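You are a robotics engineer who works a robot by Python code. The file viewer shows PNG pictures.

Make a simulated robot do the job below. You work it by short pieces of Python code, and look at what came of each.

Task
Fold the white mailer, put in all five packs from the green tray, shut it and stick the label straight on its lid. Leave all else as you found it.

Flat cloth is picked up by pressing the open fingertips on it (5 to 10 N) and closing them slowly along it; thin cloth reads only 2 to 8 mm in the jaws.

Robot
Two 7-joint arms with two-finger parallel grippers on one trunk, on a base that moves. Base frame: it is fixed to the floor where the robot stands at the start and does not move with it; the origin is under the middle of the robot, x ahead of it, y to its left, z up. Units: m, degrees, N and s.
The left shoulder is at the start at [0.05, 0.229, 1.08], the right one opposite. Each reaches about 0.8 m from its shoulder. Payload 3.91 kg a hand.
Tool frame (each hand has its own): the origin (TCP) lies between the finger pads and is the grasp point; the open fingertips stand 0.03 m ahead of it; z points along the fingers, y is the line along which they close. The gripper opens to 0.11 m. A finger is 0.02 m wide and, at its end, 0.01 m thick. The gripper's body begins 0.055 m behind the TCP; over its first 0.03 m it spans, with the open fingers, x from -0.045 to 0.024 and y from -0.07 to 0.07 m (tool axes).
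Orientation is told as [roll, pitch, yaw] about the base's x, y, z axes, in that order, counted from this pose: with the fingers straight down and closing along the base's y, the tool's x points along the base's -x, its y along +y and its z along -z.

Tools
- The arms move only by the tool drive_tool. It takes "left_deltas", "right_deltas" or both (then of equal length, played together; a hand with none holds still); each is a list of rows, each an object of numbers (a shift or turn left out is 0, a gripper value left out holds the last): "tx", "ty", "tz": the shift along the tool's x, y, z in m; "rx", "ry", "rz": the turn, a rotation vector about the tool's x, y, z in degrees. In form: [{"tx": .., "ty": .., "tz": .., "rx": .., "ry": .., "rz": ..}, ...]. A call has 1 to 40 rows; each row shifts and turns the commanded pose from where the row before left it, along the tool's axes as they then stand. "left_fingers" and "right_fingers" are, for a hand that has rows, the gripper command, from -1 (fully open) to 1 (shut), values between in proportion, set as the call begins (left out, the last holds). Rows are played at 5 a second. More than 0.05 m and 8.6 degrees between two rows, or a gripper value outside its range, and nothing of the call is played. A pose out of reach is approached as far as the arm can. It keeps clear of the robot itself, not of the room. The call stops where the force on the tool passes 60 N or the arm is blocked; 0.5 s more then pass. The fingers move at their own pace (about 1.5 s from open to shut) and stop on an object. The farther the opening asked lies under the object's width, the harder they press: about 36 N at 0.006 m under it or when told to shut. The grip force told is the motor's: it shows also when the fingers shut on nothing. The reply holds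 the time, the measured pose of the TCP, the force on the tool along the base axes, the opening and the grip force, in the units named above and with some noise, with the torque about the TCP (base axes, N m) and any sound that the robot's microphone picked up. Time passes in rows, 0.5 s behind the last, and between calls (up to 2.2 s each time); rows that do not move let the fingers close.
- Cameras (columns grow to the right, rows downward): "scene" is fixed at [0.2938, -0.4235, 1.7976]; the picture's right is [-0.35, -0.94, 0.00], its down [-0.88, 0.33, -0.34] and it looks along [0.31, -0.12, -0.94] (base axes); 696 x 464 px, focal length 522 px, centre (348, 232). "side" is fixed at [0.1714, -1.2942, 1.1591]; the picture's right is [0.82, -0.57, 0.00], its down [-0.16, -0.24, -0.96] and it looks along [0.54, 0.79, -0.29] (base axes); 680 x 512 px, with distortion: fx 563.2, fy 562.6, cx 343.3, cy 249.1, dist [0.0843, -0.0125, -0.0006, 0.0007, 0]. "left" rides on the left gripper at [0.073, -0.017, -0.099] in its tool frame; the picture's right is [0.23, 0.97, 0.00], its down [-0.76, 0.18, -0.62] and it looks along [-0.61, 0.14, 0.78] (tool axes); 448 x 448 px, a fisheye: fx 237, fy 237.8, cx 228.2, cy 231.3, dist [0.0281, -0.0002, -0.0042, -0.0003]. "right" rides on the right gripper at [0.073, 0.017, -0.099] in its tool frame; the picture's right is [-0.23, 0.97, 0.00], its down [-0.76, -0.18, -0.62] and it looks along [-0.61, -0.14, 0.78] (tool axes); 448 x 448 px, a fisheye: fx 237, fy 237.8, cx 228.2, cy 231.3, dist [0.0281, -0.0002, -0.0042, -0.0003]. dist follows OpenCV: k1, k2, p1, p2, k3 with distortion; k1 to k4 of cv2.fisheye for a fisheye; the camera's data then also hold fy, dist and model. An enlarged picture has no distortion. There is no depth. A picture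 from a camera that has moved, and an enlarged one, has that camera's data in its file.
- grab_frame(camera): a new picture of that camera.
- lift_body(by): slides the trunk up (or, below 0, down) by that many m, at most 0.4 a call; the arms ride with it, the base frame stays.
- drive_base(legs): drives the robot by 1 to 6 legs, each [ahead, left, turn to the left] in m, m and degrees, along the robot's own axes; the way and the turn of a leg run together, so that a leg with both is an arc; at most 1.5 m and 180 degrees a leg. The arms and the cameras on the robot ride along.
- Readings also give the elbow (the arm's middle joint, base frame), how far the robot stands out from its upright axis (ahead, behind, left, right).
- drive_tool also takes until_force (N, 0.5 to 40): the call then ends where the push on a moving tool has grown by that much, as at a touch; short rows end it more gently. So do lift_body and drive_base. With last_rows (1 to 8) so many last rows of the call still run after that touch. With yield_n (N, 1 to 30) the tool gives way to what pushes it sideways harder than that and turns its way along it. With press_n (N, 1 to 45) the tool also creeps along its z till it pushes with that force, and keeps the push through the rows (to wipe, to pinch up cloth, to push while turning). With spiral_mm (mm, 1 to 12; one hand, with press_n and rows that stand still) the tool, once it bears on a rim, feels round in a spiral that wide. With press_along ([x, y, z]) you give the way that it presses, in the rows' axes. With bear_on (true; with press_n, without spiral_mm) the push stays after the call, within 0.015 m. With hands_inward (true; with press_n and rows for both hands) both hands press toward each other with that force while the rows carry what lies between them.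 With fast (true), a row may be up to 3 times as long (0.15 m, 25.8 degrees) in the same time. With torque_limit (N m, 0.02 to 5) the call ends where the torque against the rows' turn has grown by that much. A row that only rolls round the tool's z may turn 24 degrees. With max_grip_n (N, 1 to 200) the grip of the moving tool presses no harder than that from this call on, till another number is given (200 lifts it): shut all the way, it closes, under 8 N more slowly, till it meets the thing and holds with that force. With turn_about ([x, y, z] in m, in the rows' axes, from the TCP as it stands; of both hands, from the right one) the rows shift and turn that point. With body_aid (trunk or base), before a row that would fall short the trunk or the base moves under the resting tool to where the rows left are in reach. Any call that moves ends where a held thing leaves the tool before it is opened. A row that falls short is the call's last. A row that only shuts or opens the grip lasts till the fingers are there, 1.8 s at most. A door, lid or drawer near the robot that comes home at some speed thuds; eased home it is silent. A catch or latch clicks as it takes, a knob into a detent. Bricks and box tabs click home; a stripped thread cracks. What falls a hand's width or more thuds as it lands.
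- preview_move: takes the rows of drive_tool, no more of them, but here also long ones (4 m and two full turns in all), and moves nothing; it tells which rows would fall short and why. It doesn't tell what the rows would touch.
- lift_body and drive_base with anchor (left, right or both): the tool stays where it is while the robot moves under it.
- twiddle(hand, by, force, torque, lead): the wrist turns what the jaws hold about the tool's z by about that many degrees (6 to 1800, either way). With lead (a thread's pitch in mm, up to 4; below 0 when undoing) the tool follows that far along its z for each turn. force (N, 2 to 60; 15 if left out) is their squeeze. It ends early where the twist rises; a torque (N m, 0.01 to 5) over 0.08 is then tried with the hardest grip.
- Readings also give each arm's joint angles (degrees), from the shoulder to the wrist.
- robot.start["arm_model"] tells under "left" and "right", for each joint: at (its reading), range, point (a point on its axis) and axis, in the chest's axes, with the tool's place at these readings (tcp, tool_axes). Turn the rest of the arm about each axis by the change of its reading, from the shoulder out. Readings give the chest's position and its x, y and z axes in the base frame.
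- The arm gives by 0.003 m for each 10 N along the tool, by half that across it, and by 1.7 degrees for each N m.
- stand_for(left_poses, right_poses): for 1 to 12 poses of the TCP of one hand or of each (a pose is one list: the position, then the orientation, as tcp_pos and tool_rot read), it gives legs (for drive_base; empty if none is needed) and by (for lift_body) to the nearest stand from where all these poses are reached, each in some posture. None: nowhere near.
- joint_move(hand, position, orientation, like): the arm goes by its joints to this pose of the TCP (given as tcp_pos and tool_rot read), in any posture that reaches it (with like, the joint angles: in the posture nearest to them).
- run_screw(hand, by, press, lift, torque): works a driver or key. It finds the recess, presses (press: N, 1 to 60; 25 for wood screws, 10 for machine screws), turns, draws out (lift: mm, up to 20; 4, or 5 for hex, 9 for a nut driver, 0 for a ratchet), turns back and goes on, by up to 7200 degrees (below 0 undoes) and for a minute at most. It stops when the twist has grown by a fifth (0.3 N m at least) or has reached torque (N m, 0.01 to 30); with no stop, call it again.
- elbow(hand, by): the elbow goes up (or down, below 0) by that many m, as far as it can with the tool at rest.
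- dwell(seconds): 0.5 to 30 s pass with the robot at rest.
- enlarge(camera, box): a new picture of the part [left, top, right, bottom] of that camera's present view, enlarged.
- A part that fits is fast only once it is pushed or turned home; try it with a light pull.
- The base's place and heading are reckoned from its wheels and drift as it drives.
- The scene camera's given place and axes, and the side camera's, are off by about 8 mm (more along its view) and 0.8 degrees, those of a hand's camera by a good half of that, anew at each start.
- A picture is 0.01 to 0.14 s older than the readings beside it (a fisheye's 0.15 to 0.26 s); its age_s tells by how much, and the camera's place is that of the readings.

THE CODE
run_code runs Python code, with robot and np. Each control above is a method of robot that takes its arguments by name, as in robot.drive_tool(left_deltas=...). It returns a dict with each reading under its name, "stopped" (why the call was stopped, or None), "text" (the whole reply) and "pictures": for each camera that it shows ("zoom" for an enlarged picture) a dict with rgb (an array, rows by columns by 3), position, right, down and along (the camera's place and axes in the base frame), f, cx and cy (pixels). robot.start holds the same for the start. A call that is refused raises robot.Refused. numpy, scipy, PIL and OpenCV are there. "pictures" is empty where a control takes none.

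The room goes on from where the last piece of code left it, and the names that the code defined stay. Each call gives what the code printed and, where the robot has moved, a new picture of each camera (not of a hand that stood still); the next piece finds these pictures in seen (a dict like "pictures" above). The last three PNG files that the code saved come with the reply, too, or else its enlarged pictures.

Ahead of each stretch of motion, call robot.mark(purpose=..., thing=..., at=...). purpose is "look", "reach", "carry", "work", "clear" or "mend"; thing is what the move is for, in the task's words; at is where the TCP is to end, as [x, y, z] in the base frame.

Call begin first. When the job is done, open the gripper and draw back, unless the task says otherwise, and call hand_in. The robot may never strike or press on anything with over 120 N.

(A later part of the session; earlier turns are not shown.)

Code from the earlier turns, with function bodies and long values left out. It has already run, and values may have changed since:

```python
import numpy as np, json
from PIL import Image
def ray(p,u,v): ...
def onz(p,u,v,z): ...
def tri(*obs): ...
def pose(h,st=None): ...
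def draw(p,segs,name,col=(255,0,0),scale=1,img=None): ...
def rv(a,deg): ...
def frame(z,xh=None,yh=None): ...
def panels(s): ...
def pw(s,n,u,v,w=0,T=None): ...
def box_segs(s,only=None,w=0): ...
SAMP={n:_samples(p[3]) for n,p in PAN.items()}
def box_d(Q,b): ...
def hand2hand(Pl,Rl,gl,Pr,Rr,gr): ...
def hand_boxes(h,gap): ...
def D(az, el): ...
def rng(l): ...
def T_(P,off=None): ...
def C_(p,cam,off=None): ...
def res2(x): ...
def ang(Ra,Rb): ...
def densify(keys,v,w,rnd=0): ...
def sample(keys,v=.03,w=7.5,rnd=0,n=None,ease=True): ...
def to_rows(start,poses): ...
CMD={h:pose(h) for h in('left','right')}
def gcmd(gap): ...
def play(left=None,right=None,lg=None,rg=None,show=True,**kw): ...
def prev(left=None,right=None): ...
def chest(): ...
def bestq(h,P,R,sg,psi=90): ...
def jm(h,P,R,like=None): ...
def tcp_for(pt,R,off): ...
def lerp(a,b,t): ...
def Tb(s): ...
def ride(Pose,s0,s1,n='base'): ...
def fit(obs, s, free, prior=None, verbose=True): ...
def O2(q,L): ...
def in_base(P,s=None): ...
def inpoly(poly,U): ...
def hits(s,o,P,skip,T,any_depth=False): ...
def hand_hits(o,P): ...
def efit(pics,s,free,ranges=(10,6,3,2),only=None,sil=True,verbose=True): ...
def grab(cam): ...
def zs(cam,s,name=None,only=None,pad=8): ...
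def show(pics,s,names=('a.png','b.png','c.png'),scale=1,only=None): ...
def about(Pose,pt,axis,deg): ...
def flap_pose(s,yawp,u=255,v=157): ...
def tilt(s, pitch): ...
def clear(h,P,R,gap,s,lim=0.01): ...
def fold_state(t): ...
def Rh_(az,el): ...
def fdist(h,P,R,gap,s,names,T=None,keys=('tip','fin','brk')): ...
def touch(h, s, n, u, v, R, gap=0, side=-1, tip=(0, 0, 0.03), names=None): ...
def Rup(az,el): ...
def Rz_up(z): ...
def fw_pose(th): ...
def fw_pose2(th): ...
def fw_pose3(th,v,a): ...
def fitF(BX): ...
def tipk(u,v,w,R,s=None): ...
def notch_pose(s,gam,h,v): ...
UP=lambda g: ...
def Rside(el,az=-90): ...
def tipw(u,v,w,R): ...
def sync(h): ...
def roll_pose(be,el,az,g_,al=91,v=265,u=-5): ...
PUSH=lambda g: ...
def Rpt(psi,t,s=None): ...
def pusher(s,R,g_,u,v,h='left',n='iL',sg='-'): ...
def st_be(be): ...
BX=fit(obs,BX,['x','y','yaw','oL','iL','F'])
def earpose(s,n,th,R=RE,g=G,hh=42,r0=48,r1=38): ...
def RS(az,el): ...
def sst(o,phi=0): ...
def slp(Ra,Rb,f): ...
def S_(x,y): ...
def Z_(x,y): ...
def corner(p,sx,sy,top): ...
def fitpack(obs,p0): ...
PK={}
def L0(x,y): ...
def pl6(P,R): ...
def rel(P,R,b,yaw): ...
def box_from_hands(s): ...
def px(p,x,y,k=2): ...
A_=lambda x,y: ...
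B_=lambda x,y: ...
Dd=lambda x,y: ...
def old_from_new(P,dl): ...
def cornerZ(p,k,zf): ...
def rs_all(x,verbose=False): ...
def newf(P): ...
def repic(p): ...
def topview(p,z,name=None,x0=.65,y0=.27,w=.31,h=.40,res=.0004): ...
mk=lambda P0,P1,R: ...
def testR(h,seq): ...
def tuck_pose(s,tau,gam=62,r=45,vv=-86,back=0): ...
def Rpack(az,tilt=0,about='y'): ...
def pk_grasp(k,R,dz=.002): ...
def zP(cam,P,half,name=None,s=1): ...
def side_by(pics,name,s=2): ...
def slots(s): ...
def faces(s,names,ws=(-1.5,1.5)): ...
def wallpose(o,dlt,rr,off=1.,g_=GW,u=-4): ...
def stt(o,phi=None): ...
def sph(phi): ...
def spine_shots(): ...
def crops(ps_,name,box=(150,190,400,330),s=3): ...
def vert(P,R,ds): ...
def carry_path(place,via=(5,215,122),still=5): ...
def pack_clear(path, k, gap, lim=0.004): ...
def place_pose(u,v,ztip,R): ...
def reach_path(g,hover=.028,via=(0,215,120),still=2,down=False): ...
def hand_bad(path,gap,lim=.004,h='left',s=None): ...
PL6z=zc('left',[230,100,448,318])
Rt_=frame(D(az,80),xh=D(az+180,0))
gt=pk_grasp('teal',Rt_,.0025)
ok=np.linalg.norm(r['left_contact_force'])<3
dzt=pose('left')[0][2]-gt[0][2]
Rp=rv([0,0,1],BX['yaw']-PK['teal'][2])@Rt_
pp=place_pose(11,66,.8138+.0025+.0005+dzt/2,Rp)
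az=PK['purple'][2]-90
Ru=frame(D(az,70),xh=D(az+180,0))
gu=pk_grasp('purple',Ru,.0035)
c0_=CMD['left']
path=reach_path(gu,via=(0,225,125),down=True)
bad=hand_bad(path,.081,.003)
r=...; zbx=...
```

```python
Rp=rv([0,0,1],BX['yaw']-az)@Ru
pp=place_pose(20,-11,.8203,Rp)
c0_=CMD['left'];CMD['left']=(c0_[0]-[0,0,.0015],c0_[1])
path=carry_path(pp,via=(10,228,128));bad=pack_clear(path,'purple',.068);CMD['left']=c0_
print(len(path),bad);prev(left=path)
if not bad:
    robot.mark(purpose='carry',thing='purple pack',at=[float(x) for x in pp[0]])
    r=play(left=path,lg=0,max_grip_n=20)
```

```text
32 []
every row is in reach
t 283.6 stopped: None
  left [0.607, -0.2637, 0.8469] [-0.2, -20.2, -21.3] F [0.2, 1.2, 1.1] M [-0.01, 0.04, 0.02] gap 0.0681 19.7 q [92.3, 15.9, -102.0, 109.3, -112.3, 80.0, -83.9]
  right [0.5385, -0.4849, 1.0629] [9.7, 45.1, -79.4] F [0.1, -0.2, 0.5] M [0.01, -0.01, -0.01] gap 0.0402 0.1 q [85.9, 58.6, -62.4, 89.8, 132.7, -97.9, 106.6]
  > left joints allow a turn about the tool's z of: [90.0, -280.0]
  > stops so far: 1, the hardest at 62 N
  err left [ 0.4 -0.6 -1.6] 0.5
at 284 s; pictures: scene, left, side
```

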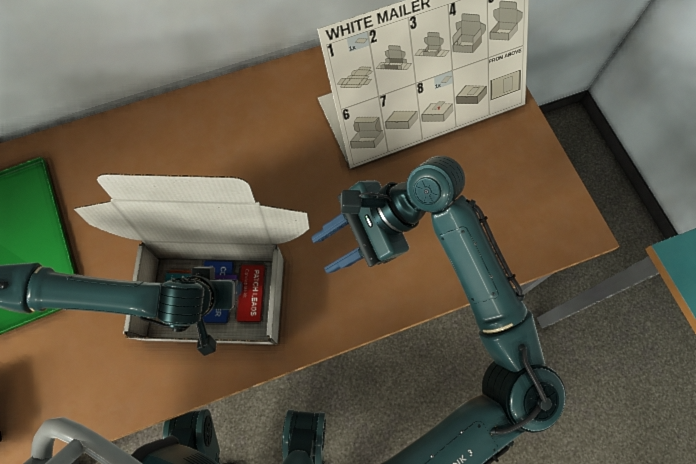

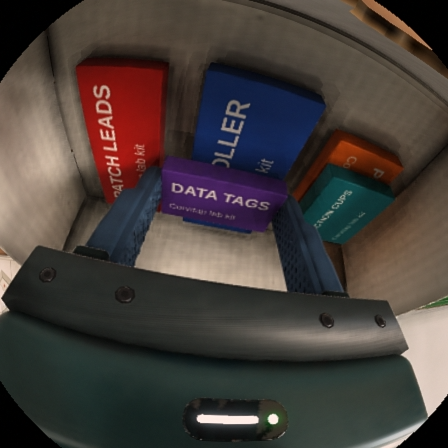

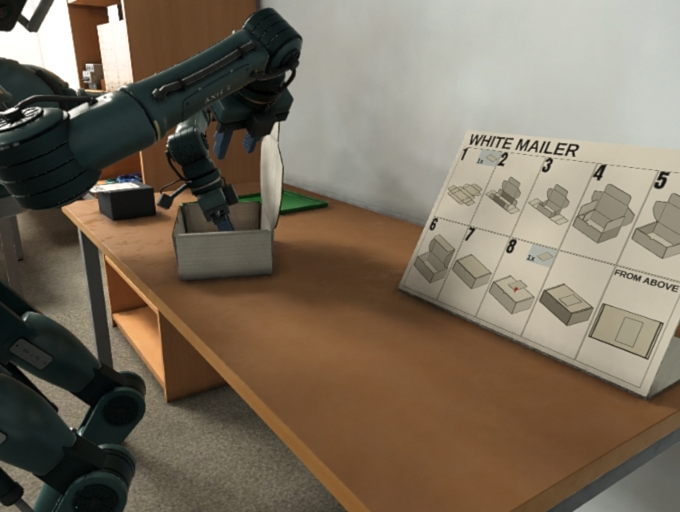

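```python
def tuckp(h,s,tau,gam=62,r=35,vv=65,back=0):
    sg=1 if h=='left' else -1
    t=dict(s);t['T']=tau;Rt=panels(t)['T'][0];a=np.radians(gam)
    R=frame(Rt@[-np.cos(a),-sg*np.sin(a),0],xh=Rt[:,0])
    return pw(t,'T',323+r,sg*vv)-R[:,2]*(.03+back),R
GF=.049
def flapR(h,s,beta=10,gp=10):
    sg=1 if h=='left' else -1;Rl_=panels(s)['lid'][0];b,g_=np.radians([beta,gp])
    return frame(Rl_@[-np.sin(g_),-sg*np.cos(b)*np.cos(g_),np.sin(b)*np.cos(g_)],xh=Rl_[:,0])
def flapp(h,s,al,a=108,r0=54,r1=44,beta=10,gp=10,off=0):
    sg=1 if h=='left' else -1;n='fL' if sg>0 else 'fR';t=dict(s);t[n]=al;T_1=panels(t);R=flapR(h,t,beta,gp)
    k=1 if R[:,1]@T_1['lid'][0][:,2]>0 else -1;nm='+' if k>0 else '-'
    outer=al<90+beta-1
    nr=-T_1[n][0][:,2];pt=pw(t,n,164+a,sg*(117+(r0 if outer else r1)),-1.5,T_1)
    P=pt-R@np.array([0,k*(GF/2+(.01 if outer else 0)),.03])+nr*.02
    for i in range(40):
        Q=((SAMP[n]@T_1[n][0].T+T_1[n][1])-P)@R
        d=min(box_d(Q,b).min()-.0015 for kk,b in hand_boxes(h,GF).items() if kk in('tip'+nm,'fin'+nm))
        if d<.0002: break
        P=P-nr*max(d*.8,.0002)
    return P+nr*off,R
def lidc(P,s): 
    R,t=panels(s)['lid'];x=R.T@(P-t)*1000;return np.round([x[0]-164,x[1],x[2]],1)
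for h,n in(('right','fR'),('left','fL')):
    seq=[]
    for al in(0,30,55,80,95,100):
        P,R=flapp(h,BX,al,r0=51,r1=41);t=dict(BX);t[n]=al;seq.append((f'f{al}',P,R))
        print(h,al,lidc(P+R@[0,0,.03],BX),clear(h,P,R,GF,t,.008))
    t=dict(BX);t.update(fL=100,fR=100,T=45)
    for phi in(60,40,33):
        t['lid']=180-t['B']-phi-0;t['lid']=(180-phi)-t['B']
        P,R=flapp(h,t,100,r0=51,r1=41);seq.append((f'phi{phi}',P,R));print(h,'phi',phi,in_base(P+R@[0,0,.03]),clear(h,P,R,GF,t,.012))
    seq.append(('tuck',*tuckp(h,BX,0)));seq.append(('pre',*tuckp(h,BX,0,back=.07)))
    if h=='right':
        for tau in(40,80):
            t=dict(BX);t.update(fR=55,fL=55,T=tau);P,R=tuckp(h,BX,tau,gam=55);seq.append((f'T{tau}',P,R));print(tau,{k:v for k,v in clear(h,P,R,.003,t,.025).items() if k[-1]!='T'})
    testR(h,seq)
```

```text
right 0 [ 108.  -162.   -35.5] {'tip-/fR': 0.1, 'fin-/fR': 4.7}
right 30 [ 108.  -156.2  -10.3] {'tip-/fR': 0.2}
right 55 [ 108.  -142.2    6.5] {'tip-/fR': 0.2}
right 80 [ 108.  -122.7   15.7] {'tip+/lid': 6.6, 'tip+/fR': 6.6, 'tip-/fR': 0.1}
right 95 [ 108.  -111.8   17.3] {'tip+/lid': 5.2, 'tip+/fR': 6.9, 'tip-/fR': 0.1}
right 100 [ 108.  -108.3   16.7] {'tip+/lid': 5.8, 'tip-/fR': 0.1}
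right phi 60 [  20.4 -108.3  166.4] {'tip+/lid': 5.8, 'tip+/fR': 8.1, 'tip-/fR': 0.1}
right phi 40 [  -4.6 -108.3  137.9] {'tip+/lid': 5.8, 'tip+/fR': 8.1, 'tip-/fR': 0.1}
right phi 33 [ -10.8 -108.3  126.1] {'tip+/lid': 5.8, 'tip+/fR': 8.1, 'tip-/fR': 0.1, 'tip-/oR': 11.3, 'tip-/sR': 9.5, 'tip-/iR': 9.5}
40 {}
80 {'body/fR': 12.5, 'aux/fR': 18.1}
f0       | q6+ [[42, 174]] [79, 44, -80, 60, -17, 84, -86] | q6- [[42, 60], [96, 174]] [79, 44, -80, 60, 163, -84, 94]
f30      | q6+ [[42, 174]] [78, 49, -79, 70, -17, 79, -84] | q6- [[42, 60], [96, 174]] [78, 49, -79, 70, 163, -79, 96]
f55      | q6+ [[36, 180]] [77, 51, -79, 77, -17, 75, -83] | q6- [[36, 60], [96, 180]] [77, 51, -79, 77, 163, -75, 97]
f80      | q6+ [[42, 180]] [77, 51, -79, 81, -18, 70, -82] | q6- [[42, 60], [96, 180]] [77, 51, -79, 81, 162, -70, 98]
f95      | q6+ [[42, 180]] [77, 50, -79, 82, -18, 69, -82] | q6- [[42, 60], [96, 180]] [77, 50, -79, 82, 162, -69, 98]
f100     | q6+ [[42, 180]] [77, 50, -79, 82, -18, 68, -81] | q6- [[42, 60], [96, 180]] [77, 50, -79, 82, 162, -68, 99]
phi60    | q6+ [[36, 180]] [68, 63, -73, 106, -28, 52, -109] | q6- [[36, 60], [90, 180]] [68, 63, -73, 106, 152, -52, 71]
phi40    | q6+ [[30, 48], [66, 180]] [56, 67, -66, 115, -33, 44, -129] | q6- [[30, 60], [84, 180]] [56, 67, -66, 115, 147, -44, 51]
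phi33    | q6+ [[30, 54], [72, 180]] [51, 68, -63, 117, -34, 41, -137] | q6- [[30, 60], [84, 180]] [51, 68, -63, 117, 146, -41, 43]
tuck     | q6+ [[48, 180]] [97, 43, -83, 83, -36, 64, -51] | q6- [[48, 48], [78, 180]] [97, 43, -83, 83, 144, -64, 129]
pre      | q6+ [[48, 168]] [103, 48, -85, 78, -31, 73, -55] | q6- [[48, 48], [84, 168]] [103, 48, -85, 78, 149, -73, 125]
T40      | q6+ [[42, 180]] [97, 54, -80, 110, -68, 42, -54] | q6- [[42, 48], [66, 180]] [97, 54, -80, 110, 112, -42, 126]
T80      | q6+ [[42, 72], [84, 180]] [80, 62, -77, 128, -126, 18, -42] | q6- [[42, 78], [90, 180]] [80, 62, -77, 128, 54, -18, 138]
left 0 [108.  162.  -35.3] {'tip+/fL': 0.0, 'fin+/fL': 4.7}
left 30 [108.  155.8  -9.6] {'tip+/fL': 0.1}
left 55 [108.  141.7   6.8] {'tip+/fL': 0.1}
left 80 [108.  122.7  15.7] {'tip-/lid': 6.6, 'tip+/fL': 0.1, 'tip-/fL': 6.6}
left 95 [108.  111.4  17.3] {'tip-/lid': 5.2, 'tip+/fL': 0.1, 'tip-/fL': 7.0}
left 100 [108.  107.6  16.6] {'tip-/lid': 5.9, 'tip+/fL': 0.1}
left phi 60 [ 20.5 107.6 166.5] {'tip-/lid': 5.9, 'tip+/fL': 0.1, 'tip-/fL': 8.3}
left phi 40 [ -4.5 107.6 138. ] {'tip-/lid': 5.9, 'tip+/fL': 0.1, 'tip-/fL': 8.3}
left phi 33 [-10.7 107.6 126.2] {'tip-/lid': 5.9, 'tip+/fL': 0.1, 'tip-/fL': 8.3, 'tip+/oL': 11.5, 'tip+/sL': 9.5, 'tip+/iL': 9.5}
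f0       | q6+ [[42, 168]] [80, 40, -81, 50, -17, 92, -87] | q6- [[42, 54], [96, 168]] [80, 40, -81, 50, 163, -92, 93]
f30      | q6+ [[48, 168]] [79, 46, -80, 62, -17, 87, -86] | q6- [[48, 54], [96, 168]] [79, 46, -80, 62, 163, -87, 94]
f55      | q6+ [[42, 174]] [78, 48, -79, 69, -17, 82, -84] | q6- [[42, 54], [96, 174]] [78, 48, -79, 69, 163, -82, 96]
f80      | q6+ [[42, 174]] [78, 49, -79, 74, -17, 78, -83] | q6- [[42, 60], [96, 174]] [78, 49, -79, 74, 163, -78, 97]
f95      | q6+ [[42, 174]] [78, 49, -79, 76, -17, 76, -83] | q6- [[42, 60], [96, 174]] [78, 49, -79, 76, 163, -76, 97]
f100     | q6+ [[42, 180]] [78, 48, -79, 76, -17, 76, -83] | q6- [[42, 60], [96, 180]] [78, 48, -79, 76, 163, -76, 97]
phi60    | q6+ [[30, 180]] [69, 62, -73, 101, -26, 59, -112] | q6- [[30, 54], [90, 180]] [69, 62, -73, 101, 154, -59, 68]
phi40    | q6+ [[30, 42], [60, 180]] [56, 68, -65, 110, -30, 51, -132] | q6- [[30, 60], [90, 180]] [56, 68, -65, 110, 150, -51, 48]
phi33    | q6+ [[30, 54], [72, 180]] [51, 68, -62, 112, -31, 49, -140] | q6- [[30, 60], [84, 180]] [51, 68, -62, 112, 149, -49, 40]
tuck     | q6+ [[48, 174]] [98, 43, -83, 79, -34, 69, -56] | q6- [[48, 48], [84, 174]] [98, 43, -83, 79, 146, -69, 124]
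pre      | q6+ [[48, 168]] [103, 46, -86, 72, -29, 79, -59] | q6- [[48, 48], [84, 168]] [103, 46, -86, 72, 151, -79, 121]
at 284 s; pictures: none, as the robot has not moved
```

```python
FP=dict(a=98,r0=54,r1=43)
P0,Rl=CMD['left'];Pt,Rt1=tuckp('left',BX,0)
kL=[(P0+[0,0,.012],Rl),(P0+[0,0,.095],Rl),tipk(15,110,215,slp(Rl,Rt1,.5)),tipk(70,150,312,slp(Rl,Rt1,.93)),tuckp('left',BX,0,back=.082),tuckp('left',BX,0,back=.03)]
pL=[CMD['left']]*2+vert(P0,Rl,[.004,.012])+sample(kL,v=.032,w=8,rnd=.7,ease=False)+[tuckp('left',BX,0,back=b) for b in(.012,.003,0)]
Pf,Rf=flapp('right',BX,0,off=.007,**FP);Rr=CMD['right'][1]
kR=[CMD['right'],tipk(90,-228,205,slp(Rr,Rf,.6)),tipk(150,-215,185,Rf),(Pf,Rf)]
pR=[CMD['right']]*6+sample(kR,v=.02,w=6,rnd=1,n=len(pL)-6)
b1=hand_bad(pL,.078,.008);b2=hand_bad(pR,GF,.006,h='right');print(len(pL),b1,b2)
prev(left=pL,right=pR)
```

```text
27 [] []
every row is in reach
at 284 s; pictures: scene, side
```

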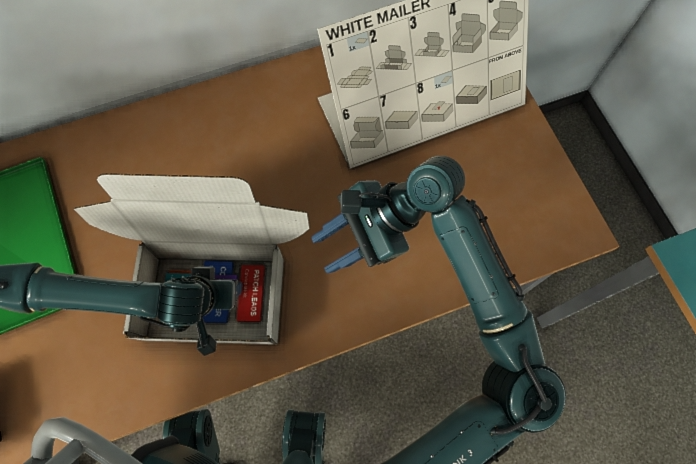

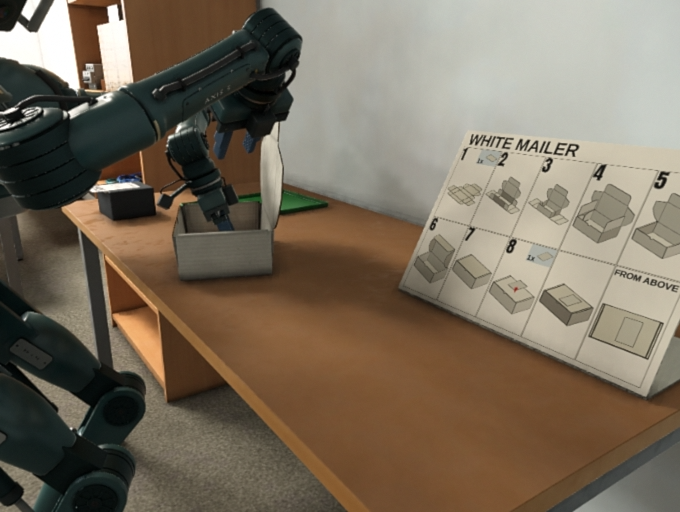

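```python
robot.mark(purpose='reach',thing='mailer lid: tuck flap and right side flap',at=[float(x) for x in Pt])
r=play(left=pL,right=pR,lg=.077,rg=GF)
print(r['left_elbow'],r['right_elbow'])
ps=zs('scene',BX,pad=15);pd=zs('side',BX,pad=15);pl=grab('left');pr=grab('right')
s1=efit([ps,pd,pl,pr],BX,['x','y','yaw','B','lid','T','fR','fL'])
draw(ps,box_segs(s1),'a.png',scale=2)
im=Image.new('RGB',(1792,896));im.paste(draw(pl,box_segs(s1),None,scale=2),(0,0));im.paste(draw(pr,box_segs(s1),None,scale=2),(896,0));im.save('b.png')
```

```text
t 289.7 stopped: None
  left [0.7365, -0.2041, 1.0882] [11.2, 61.5, 78.3] F [0.3, -1.1, -0.8] M [0.02, -0.01, 0.03] gap 0.077 0.1 q [92.3, 42.1, -74.7, 78.9, -39.8, 71.3, -52.3]
  right [0.6671, -0.484, 0.9828] [-30.5, 79.1, -131.3] F [-1.3, -1.6, 0.9] M [-0.02, 0.0, -0.01] gap 0.049 0.0 q [67.0, 38.2, -53.7, 55.7, 143.6, -90.6, 102.2]
  > left joints allow a turn about the tool's z of: [130.0, -260.0]
  > right joints allow a turn about the tool's z of: [80.0, -280.0]
  > stops so far: 1, the hardest at 62 N
  err left [ 0.   0.5 -2.1] 0.2
  err right [ 1.3 -0.1  1.5] 0.6
[0.6352, 0.1798, 1.0927] [0.3434, -0.5977, 0.9879]
{'x': (0.6014, 0.1), 'y': (-0.2493, 0.1), 'yaw': (-21.9, 0.1), 'B': (83.0, 0.3), 'lid': (3.0, 0.4), 'T': (-2.4, 0.4), 'fR': (-2.9, 0.5), 'fL': (3.9, 0.4)} n 807 med 0.97
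at 290 s; pictures: scene, right, left, side, a.png, b.png
```

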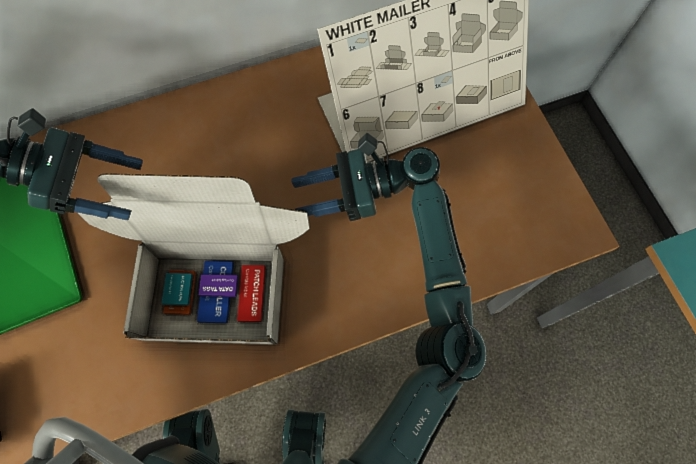

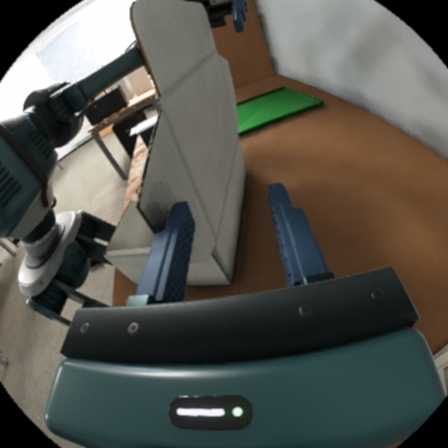

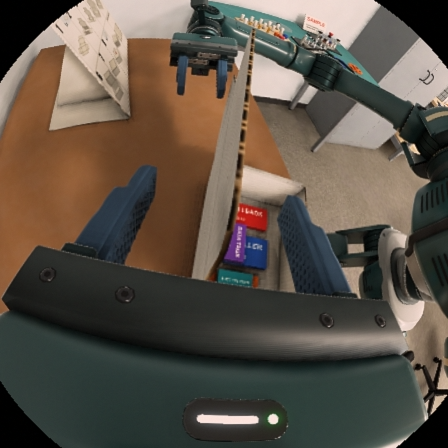

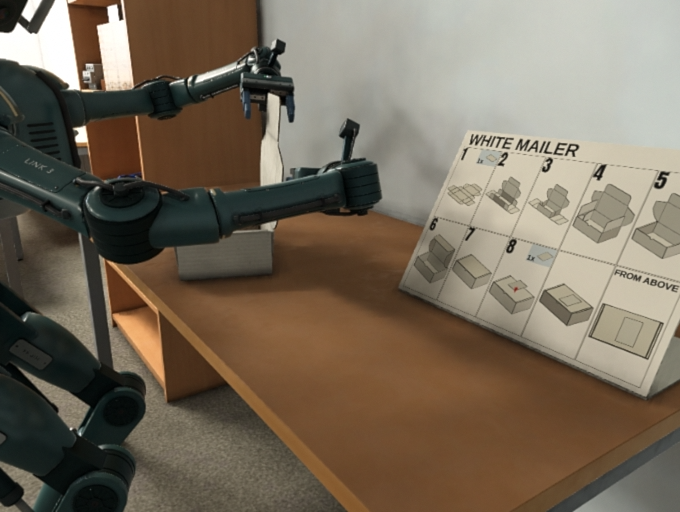

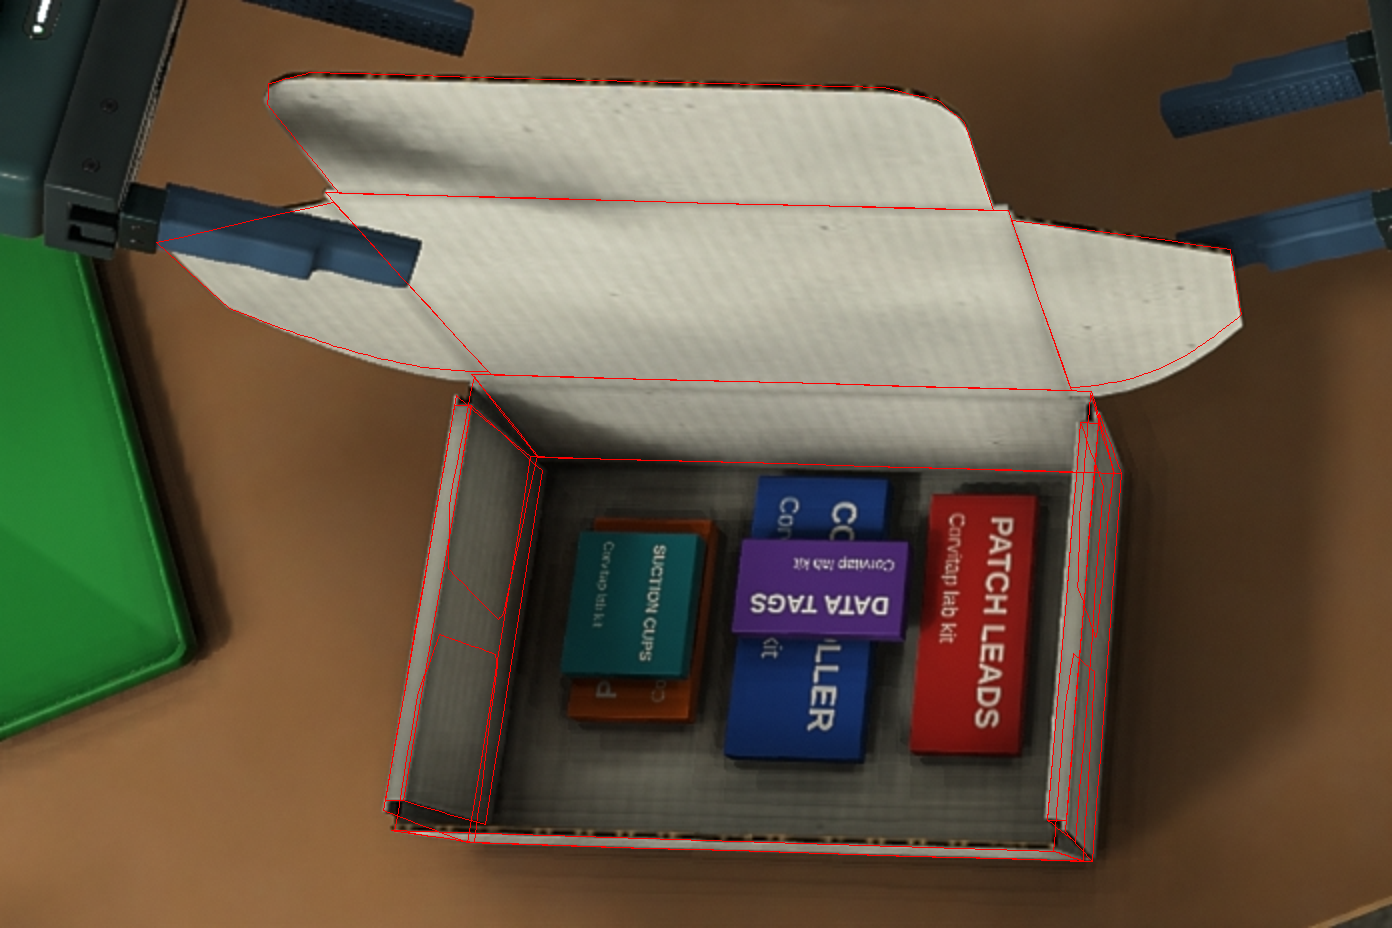

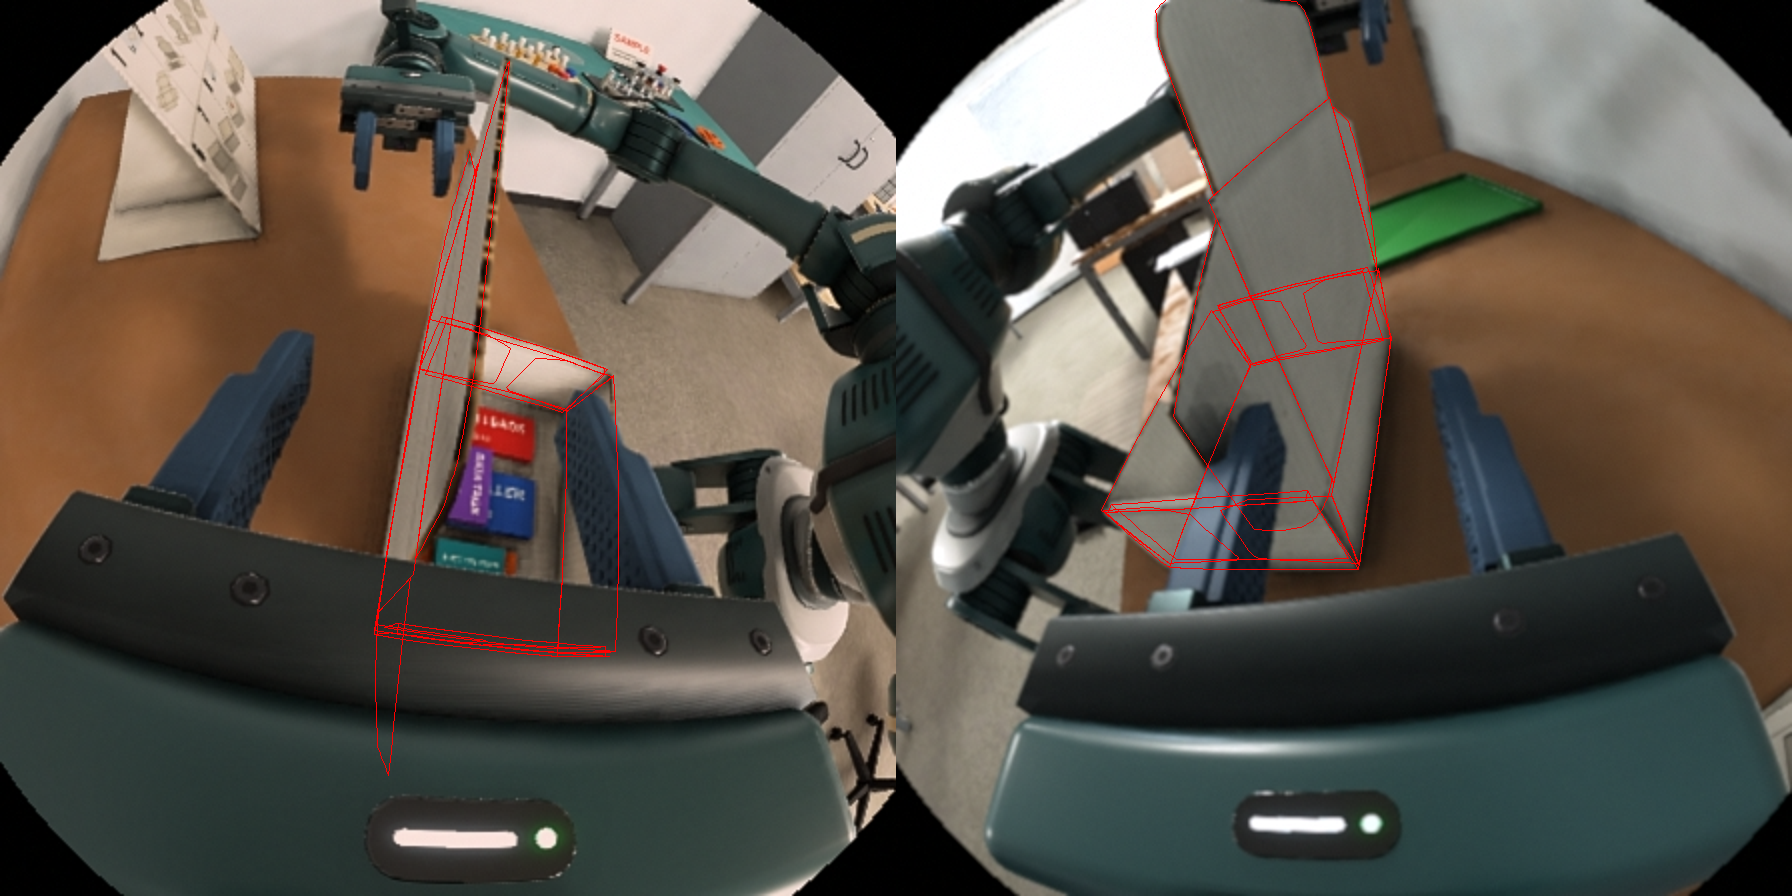

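```python
for t in(BX,s1):
    Pq=pw(t,'T',358,70);print(np.round(pose('left')[1].T@(Pq-pose('left')[0])*1000,1))
sw=[flapp('right',BX,al,**FP) for al in(0,12,25,40,55,70,82,92,99)]
pR=[CMD['right']]*7+sample([CMD['right']]+sw,v=.011,rnd=.5);pR+=[pR[-1]]*6
robot.mark(purpose='work',thing='mailer lid: right side flap',at=[float(x) for x in pR[-1][0]])
r=play(left=[CMD['left']],right=pR,lg=0,max_grip_n=200)
print(r.get('left_mean force'),r.get('right_mean force'))
```

```text
[-0.3  0.1 25. ]
[-0.2  0.5 25.3]
t 295.4 stopped: None
  left [0.736, -0.2035, 1.0874] [11.5, 61.3, 78.1] F [0.6, 3.3, 0.7] M [0.09, 0.06, -0.26] gap 0.002 35.9 q [92.3, 41.9, -74.7, 78.4, -39.6, 72.1, -52.6]
  right [0.6313, -0.4087, 0.9877] [-31.3, 79.6, -132.3] F [-1.8, -2.1, 2.1] M [0.05, 0.03, 0.09] gap 0.0492 0.7 q [59.2, 44.6, -51.8, 81.8, 143.6, -74.5, 109.8]
  > left joints allow a turn about the tool's z of: [130.0, -260.0]
  > right joints allow a turn about the tool's z of: [70.0, -300.0]
  > stops so far: 1, the hardest at 62 N
  err left [-0.5  1.1 -2.9] 0.4
  err right [1.6 0.1 0.5] 0.3
[0.41, 3.29, -0.02] [-1.38, -2.13, 1.45]
at 295 s; pictures: scene, right, left, side
```

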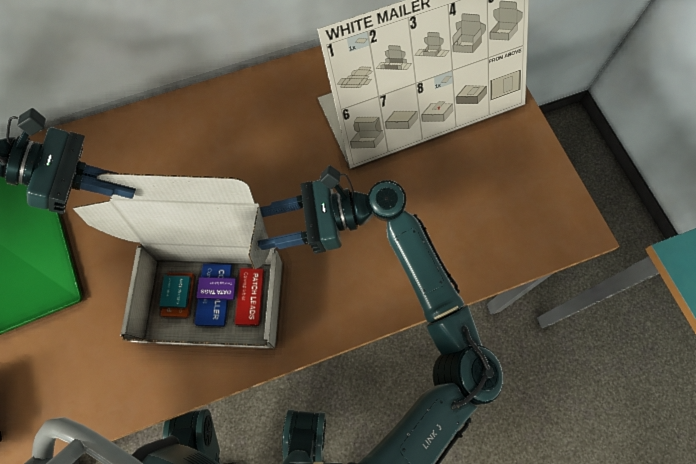

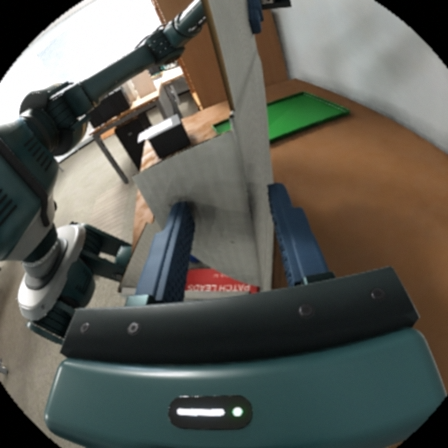

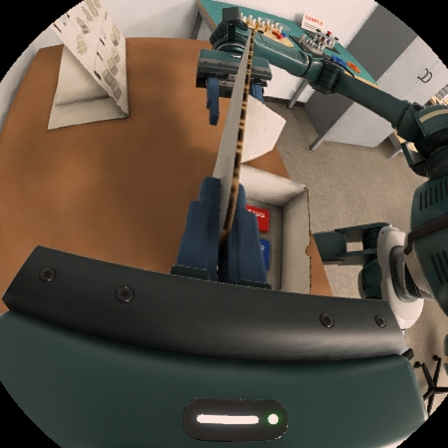

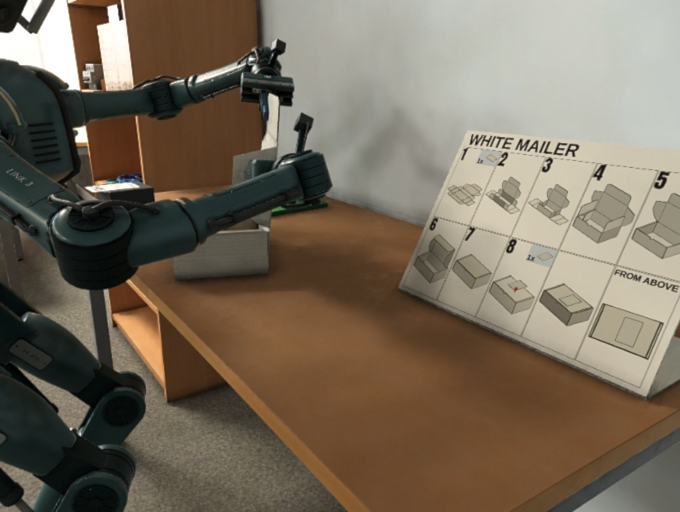

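```python
BX['fR']=97
def refit(free,cams=('left','right'),ranges=(12,8,5,3,2),save=True,s=None):
    s=s or BX
    ps=zs('scene',s,pad=15);pd=zs('side',s,pad=15);H_=[grab(c_1) for c_1 in cams]
    s1=efit([ps,pd]+H_,s,free,ranges=ranges)
    if save:
        draw(ps,box_segs(s1),'a.png',scale=2)
        im=Image.new('RGB',(896*len(H_),896))
        for i,p in enumerate(H_): im.paste(draw(p,box_segs(s1),None,scale=2),(896*i,0))
        if H_: im.save('b.png')
        draw(pd,box_segs(s1),'c.png')
    return s1
s1=refit(['x','y','yaw','lid','roll','fR'])
```

```text
{'x': (0.5976, 0.1), 'y': (-0.2437, 0.1), 'yaw': (-22.3, 0.0), 'lid': (-2.4, 0.1), 'roll': (0.5, 0.1), 'fR': (95.4, 0.6)} n 765 med 1.22
at 295 s; pictures: a.png, b.png, c.png
```

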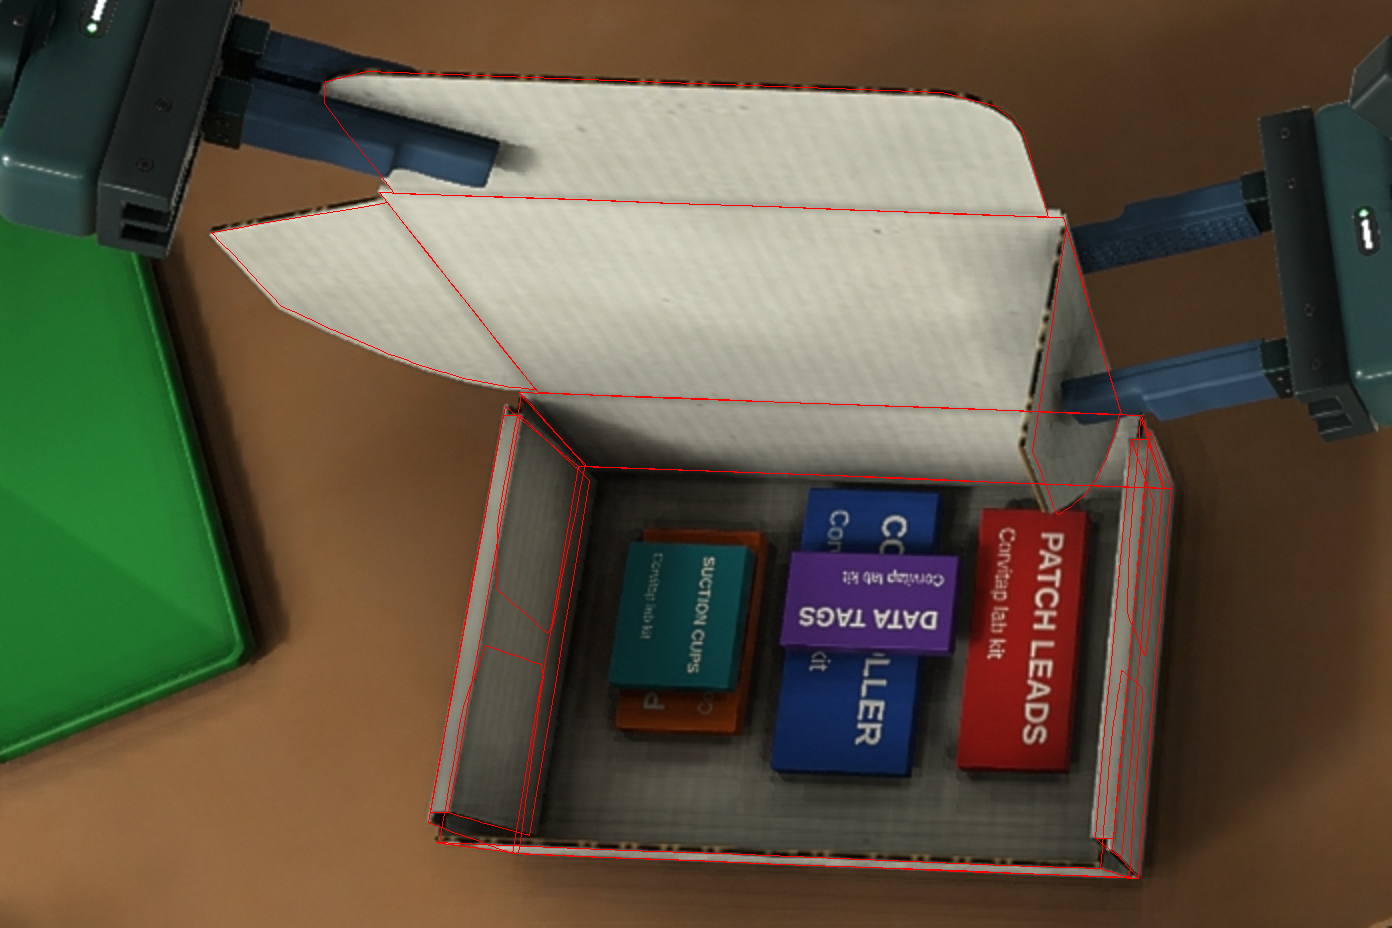

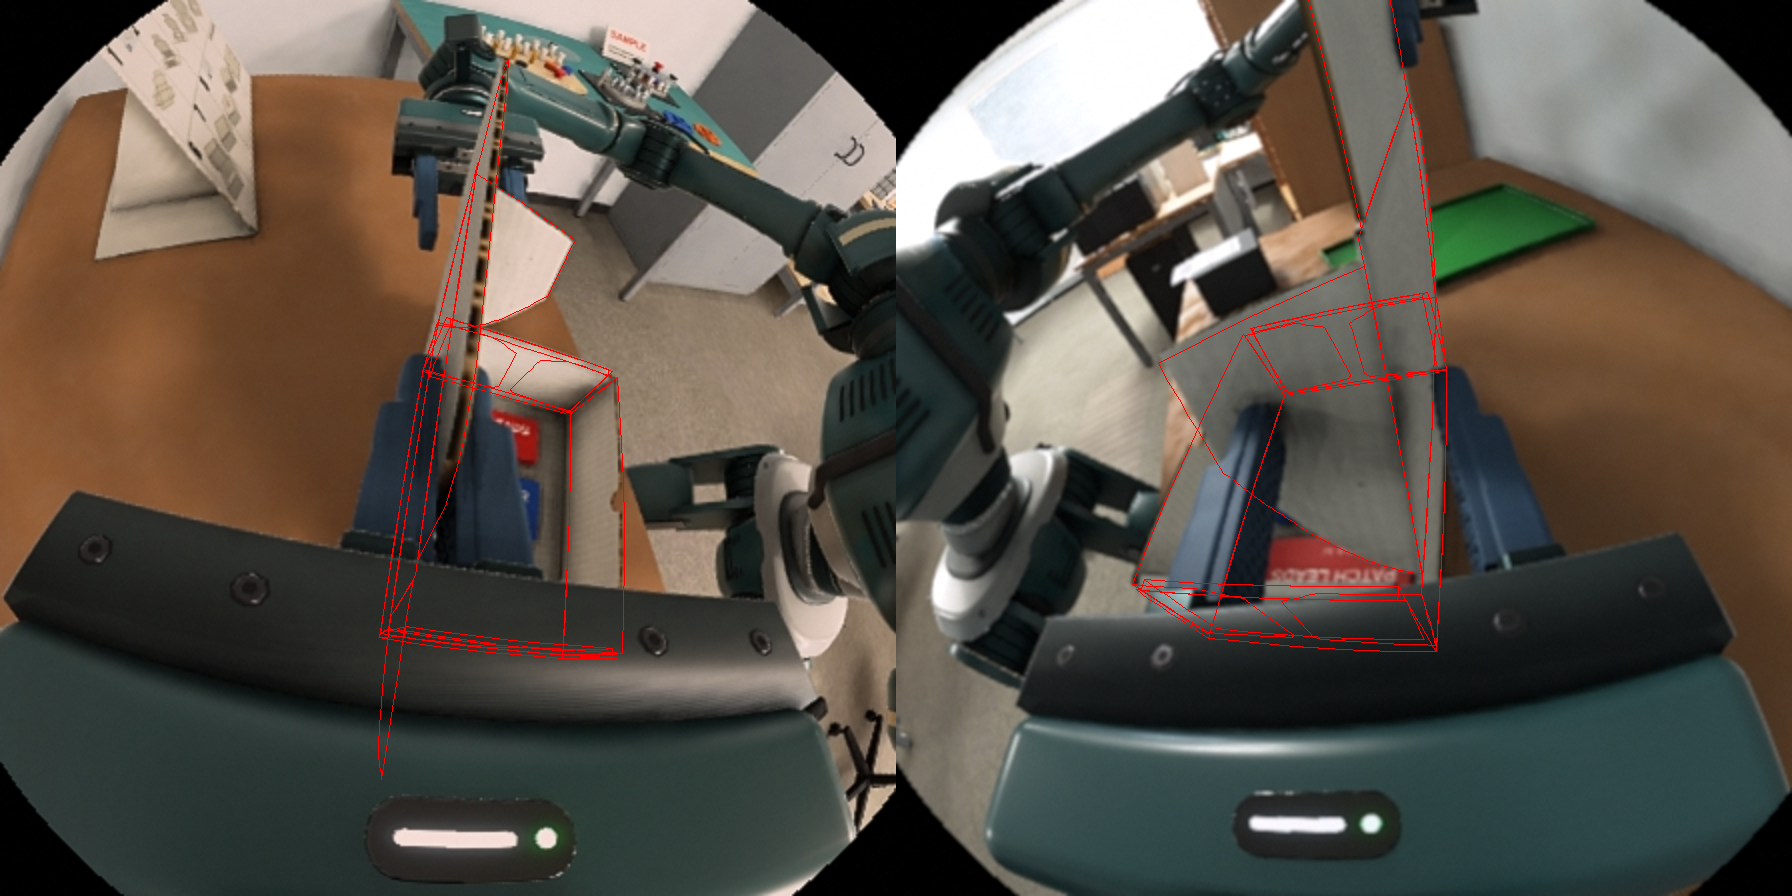

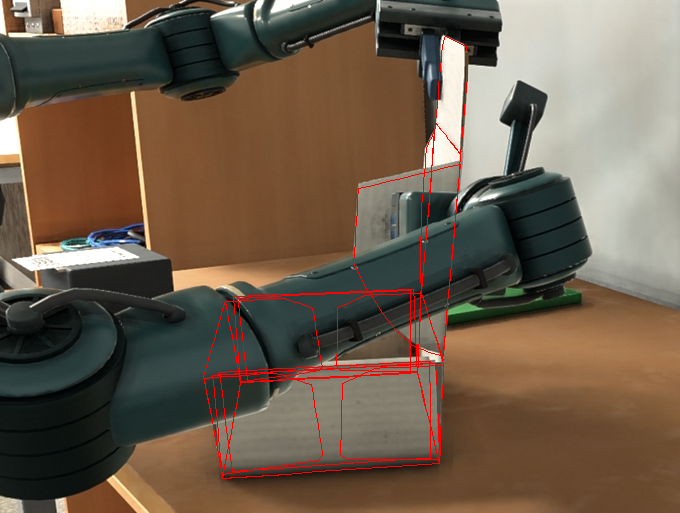

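```python
BX.update(s1);BX.update(roll=.2,fR=54)
print(np.round(pose('left')[1].T@(pw(BX,'T',358,70)-pose('left')[0])*1000,1))
Pc,Rc=CMD['right'];Pt,Rt2=tuckp('right',BX,0,gam=55)
kR=[CMD['right'],(Pc-Rc[:,2]*.045+pw(BX,'base',10,0,0)-pw(BX,'base',0,0,0),Rc),tipk(96,-168,235,slp(Rc,Rt2,.4)),tipk(108,-142,312,slp(Rc,Rt2,.95)),tuckp('right',BX,0,gam=55,back=.07),tuckp('right',BX,0,gam=55,back=.03)]
pR=sample(kR,v=.026,w=7,rnd=.7)[:-1]+[tuckp('right',BX,0,gam=55,back=b) for b in(.028,.012,.003,0)]
b2=hand_bad(pR,GF,.006,h='right');print(len(pR),b2,hand2hand(*pose('left'),.003,Pt,Rt2,GF));prev(right=pR)
```

```text
[-0.3 -0.2 23.6]
14 [(0, {'tip-/fR': -6.0, 'fin-/fR': 5.2}), (1, {'tip-/fR': 2.1})] (119, ('tip+', 'tip-'))
every row is in reach
at 295 s; pictures: scene, side
```

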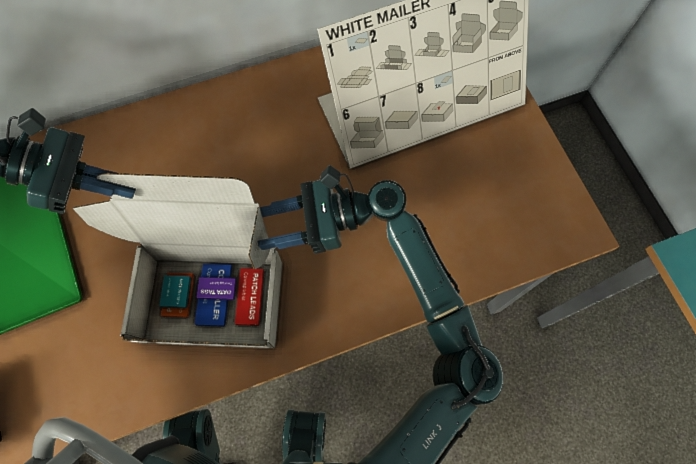

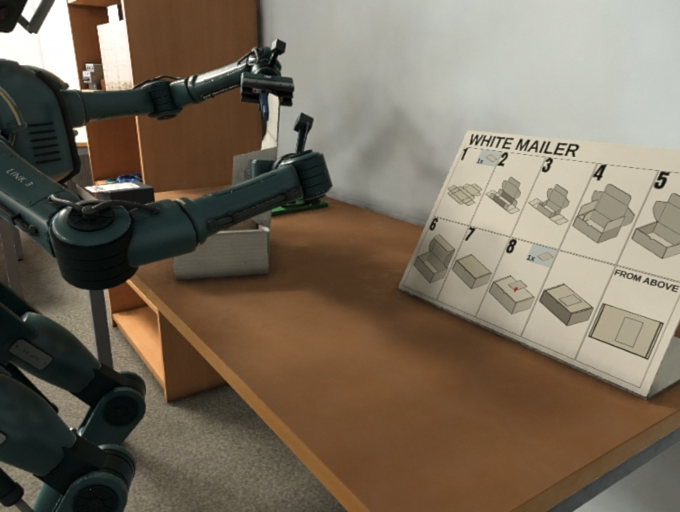

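```python
robot.mark(purpose='reach',thing='mailer lid: tuck flap',at=[float(x) for x in Pt])
r=play(right=pR)
s1=refit(['x','y','yaw','lid','roll','fR'],ranges=(16,10,6,3,2))
print(np.round(pose('left')[1].T@(pw(s1,'T',358,70)-pose('left')[0])*1000,1),np.round(pose('right')[1].T@(pw(s1,'T',358,-70)-pose('right')[0])*1000,1))
```

```text
t 298.7 stopped: None
  left [0.7358, -0.2047, 1.0879] [11.2, 61.4, 78.2] F [-0.5, 0.3, 0.2] M [0.0, 0.02, -0.08] gap 0.002 36.2 q [93.1, 42.0, -75.8, 78.6, -39.0, 71.3, -52.8]
  right [0.6706, -0.3687, 1.0937] [-12.2, 54.5, -122.2] F [0.6, 0.7, -0.4] M [-0.02, -0.04, 0.0] gap 0.049 0.1 q [87.8, 36.8, -62.4, 80.3, 124.6, -77.3, 142.3]
  > right joints allow a turn about the tool's z of: [30.0, -320.0]
  > stops so far: 1, the hardest at 62 N
  err right [1.9 2.1 1.2] 0.2
{'x': (0.5998, 0.1), 'y': (-0.2477, 0.1), 'yaw': (-21.7, 0.1), 'lid': (-1.9, 0.1), 'roll': (0.6, 0.1), 'fR': (49.4, 0.3)} n 904 med 1.23
[ 1.1 -1.1 25.7] [-7.5  2.1 21.5]
at 299 s; pictures: scene, right, side, a.png, b.png, c.png
```

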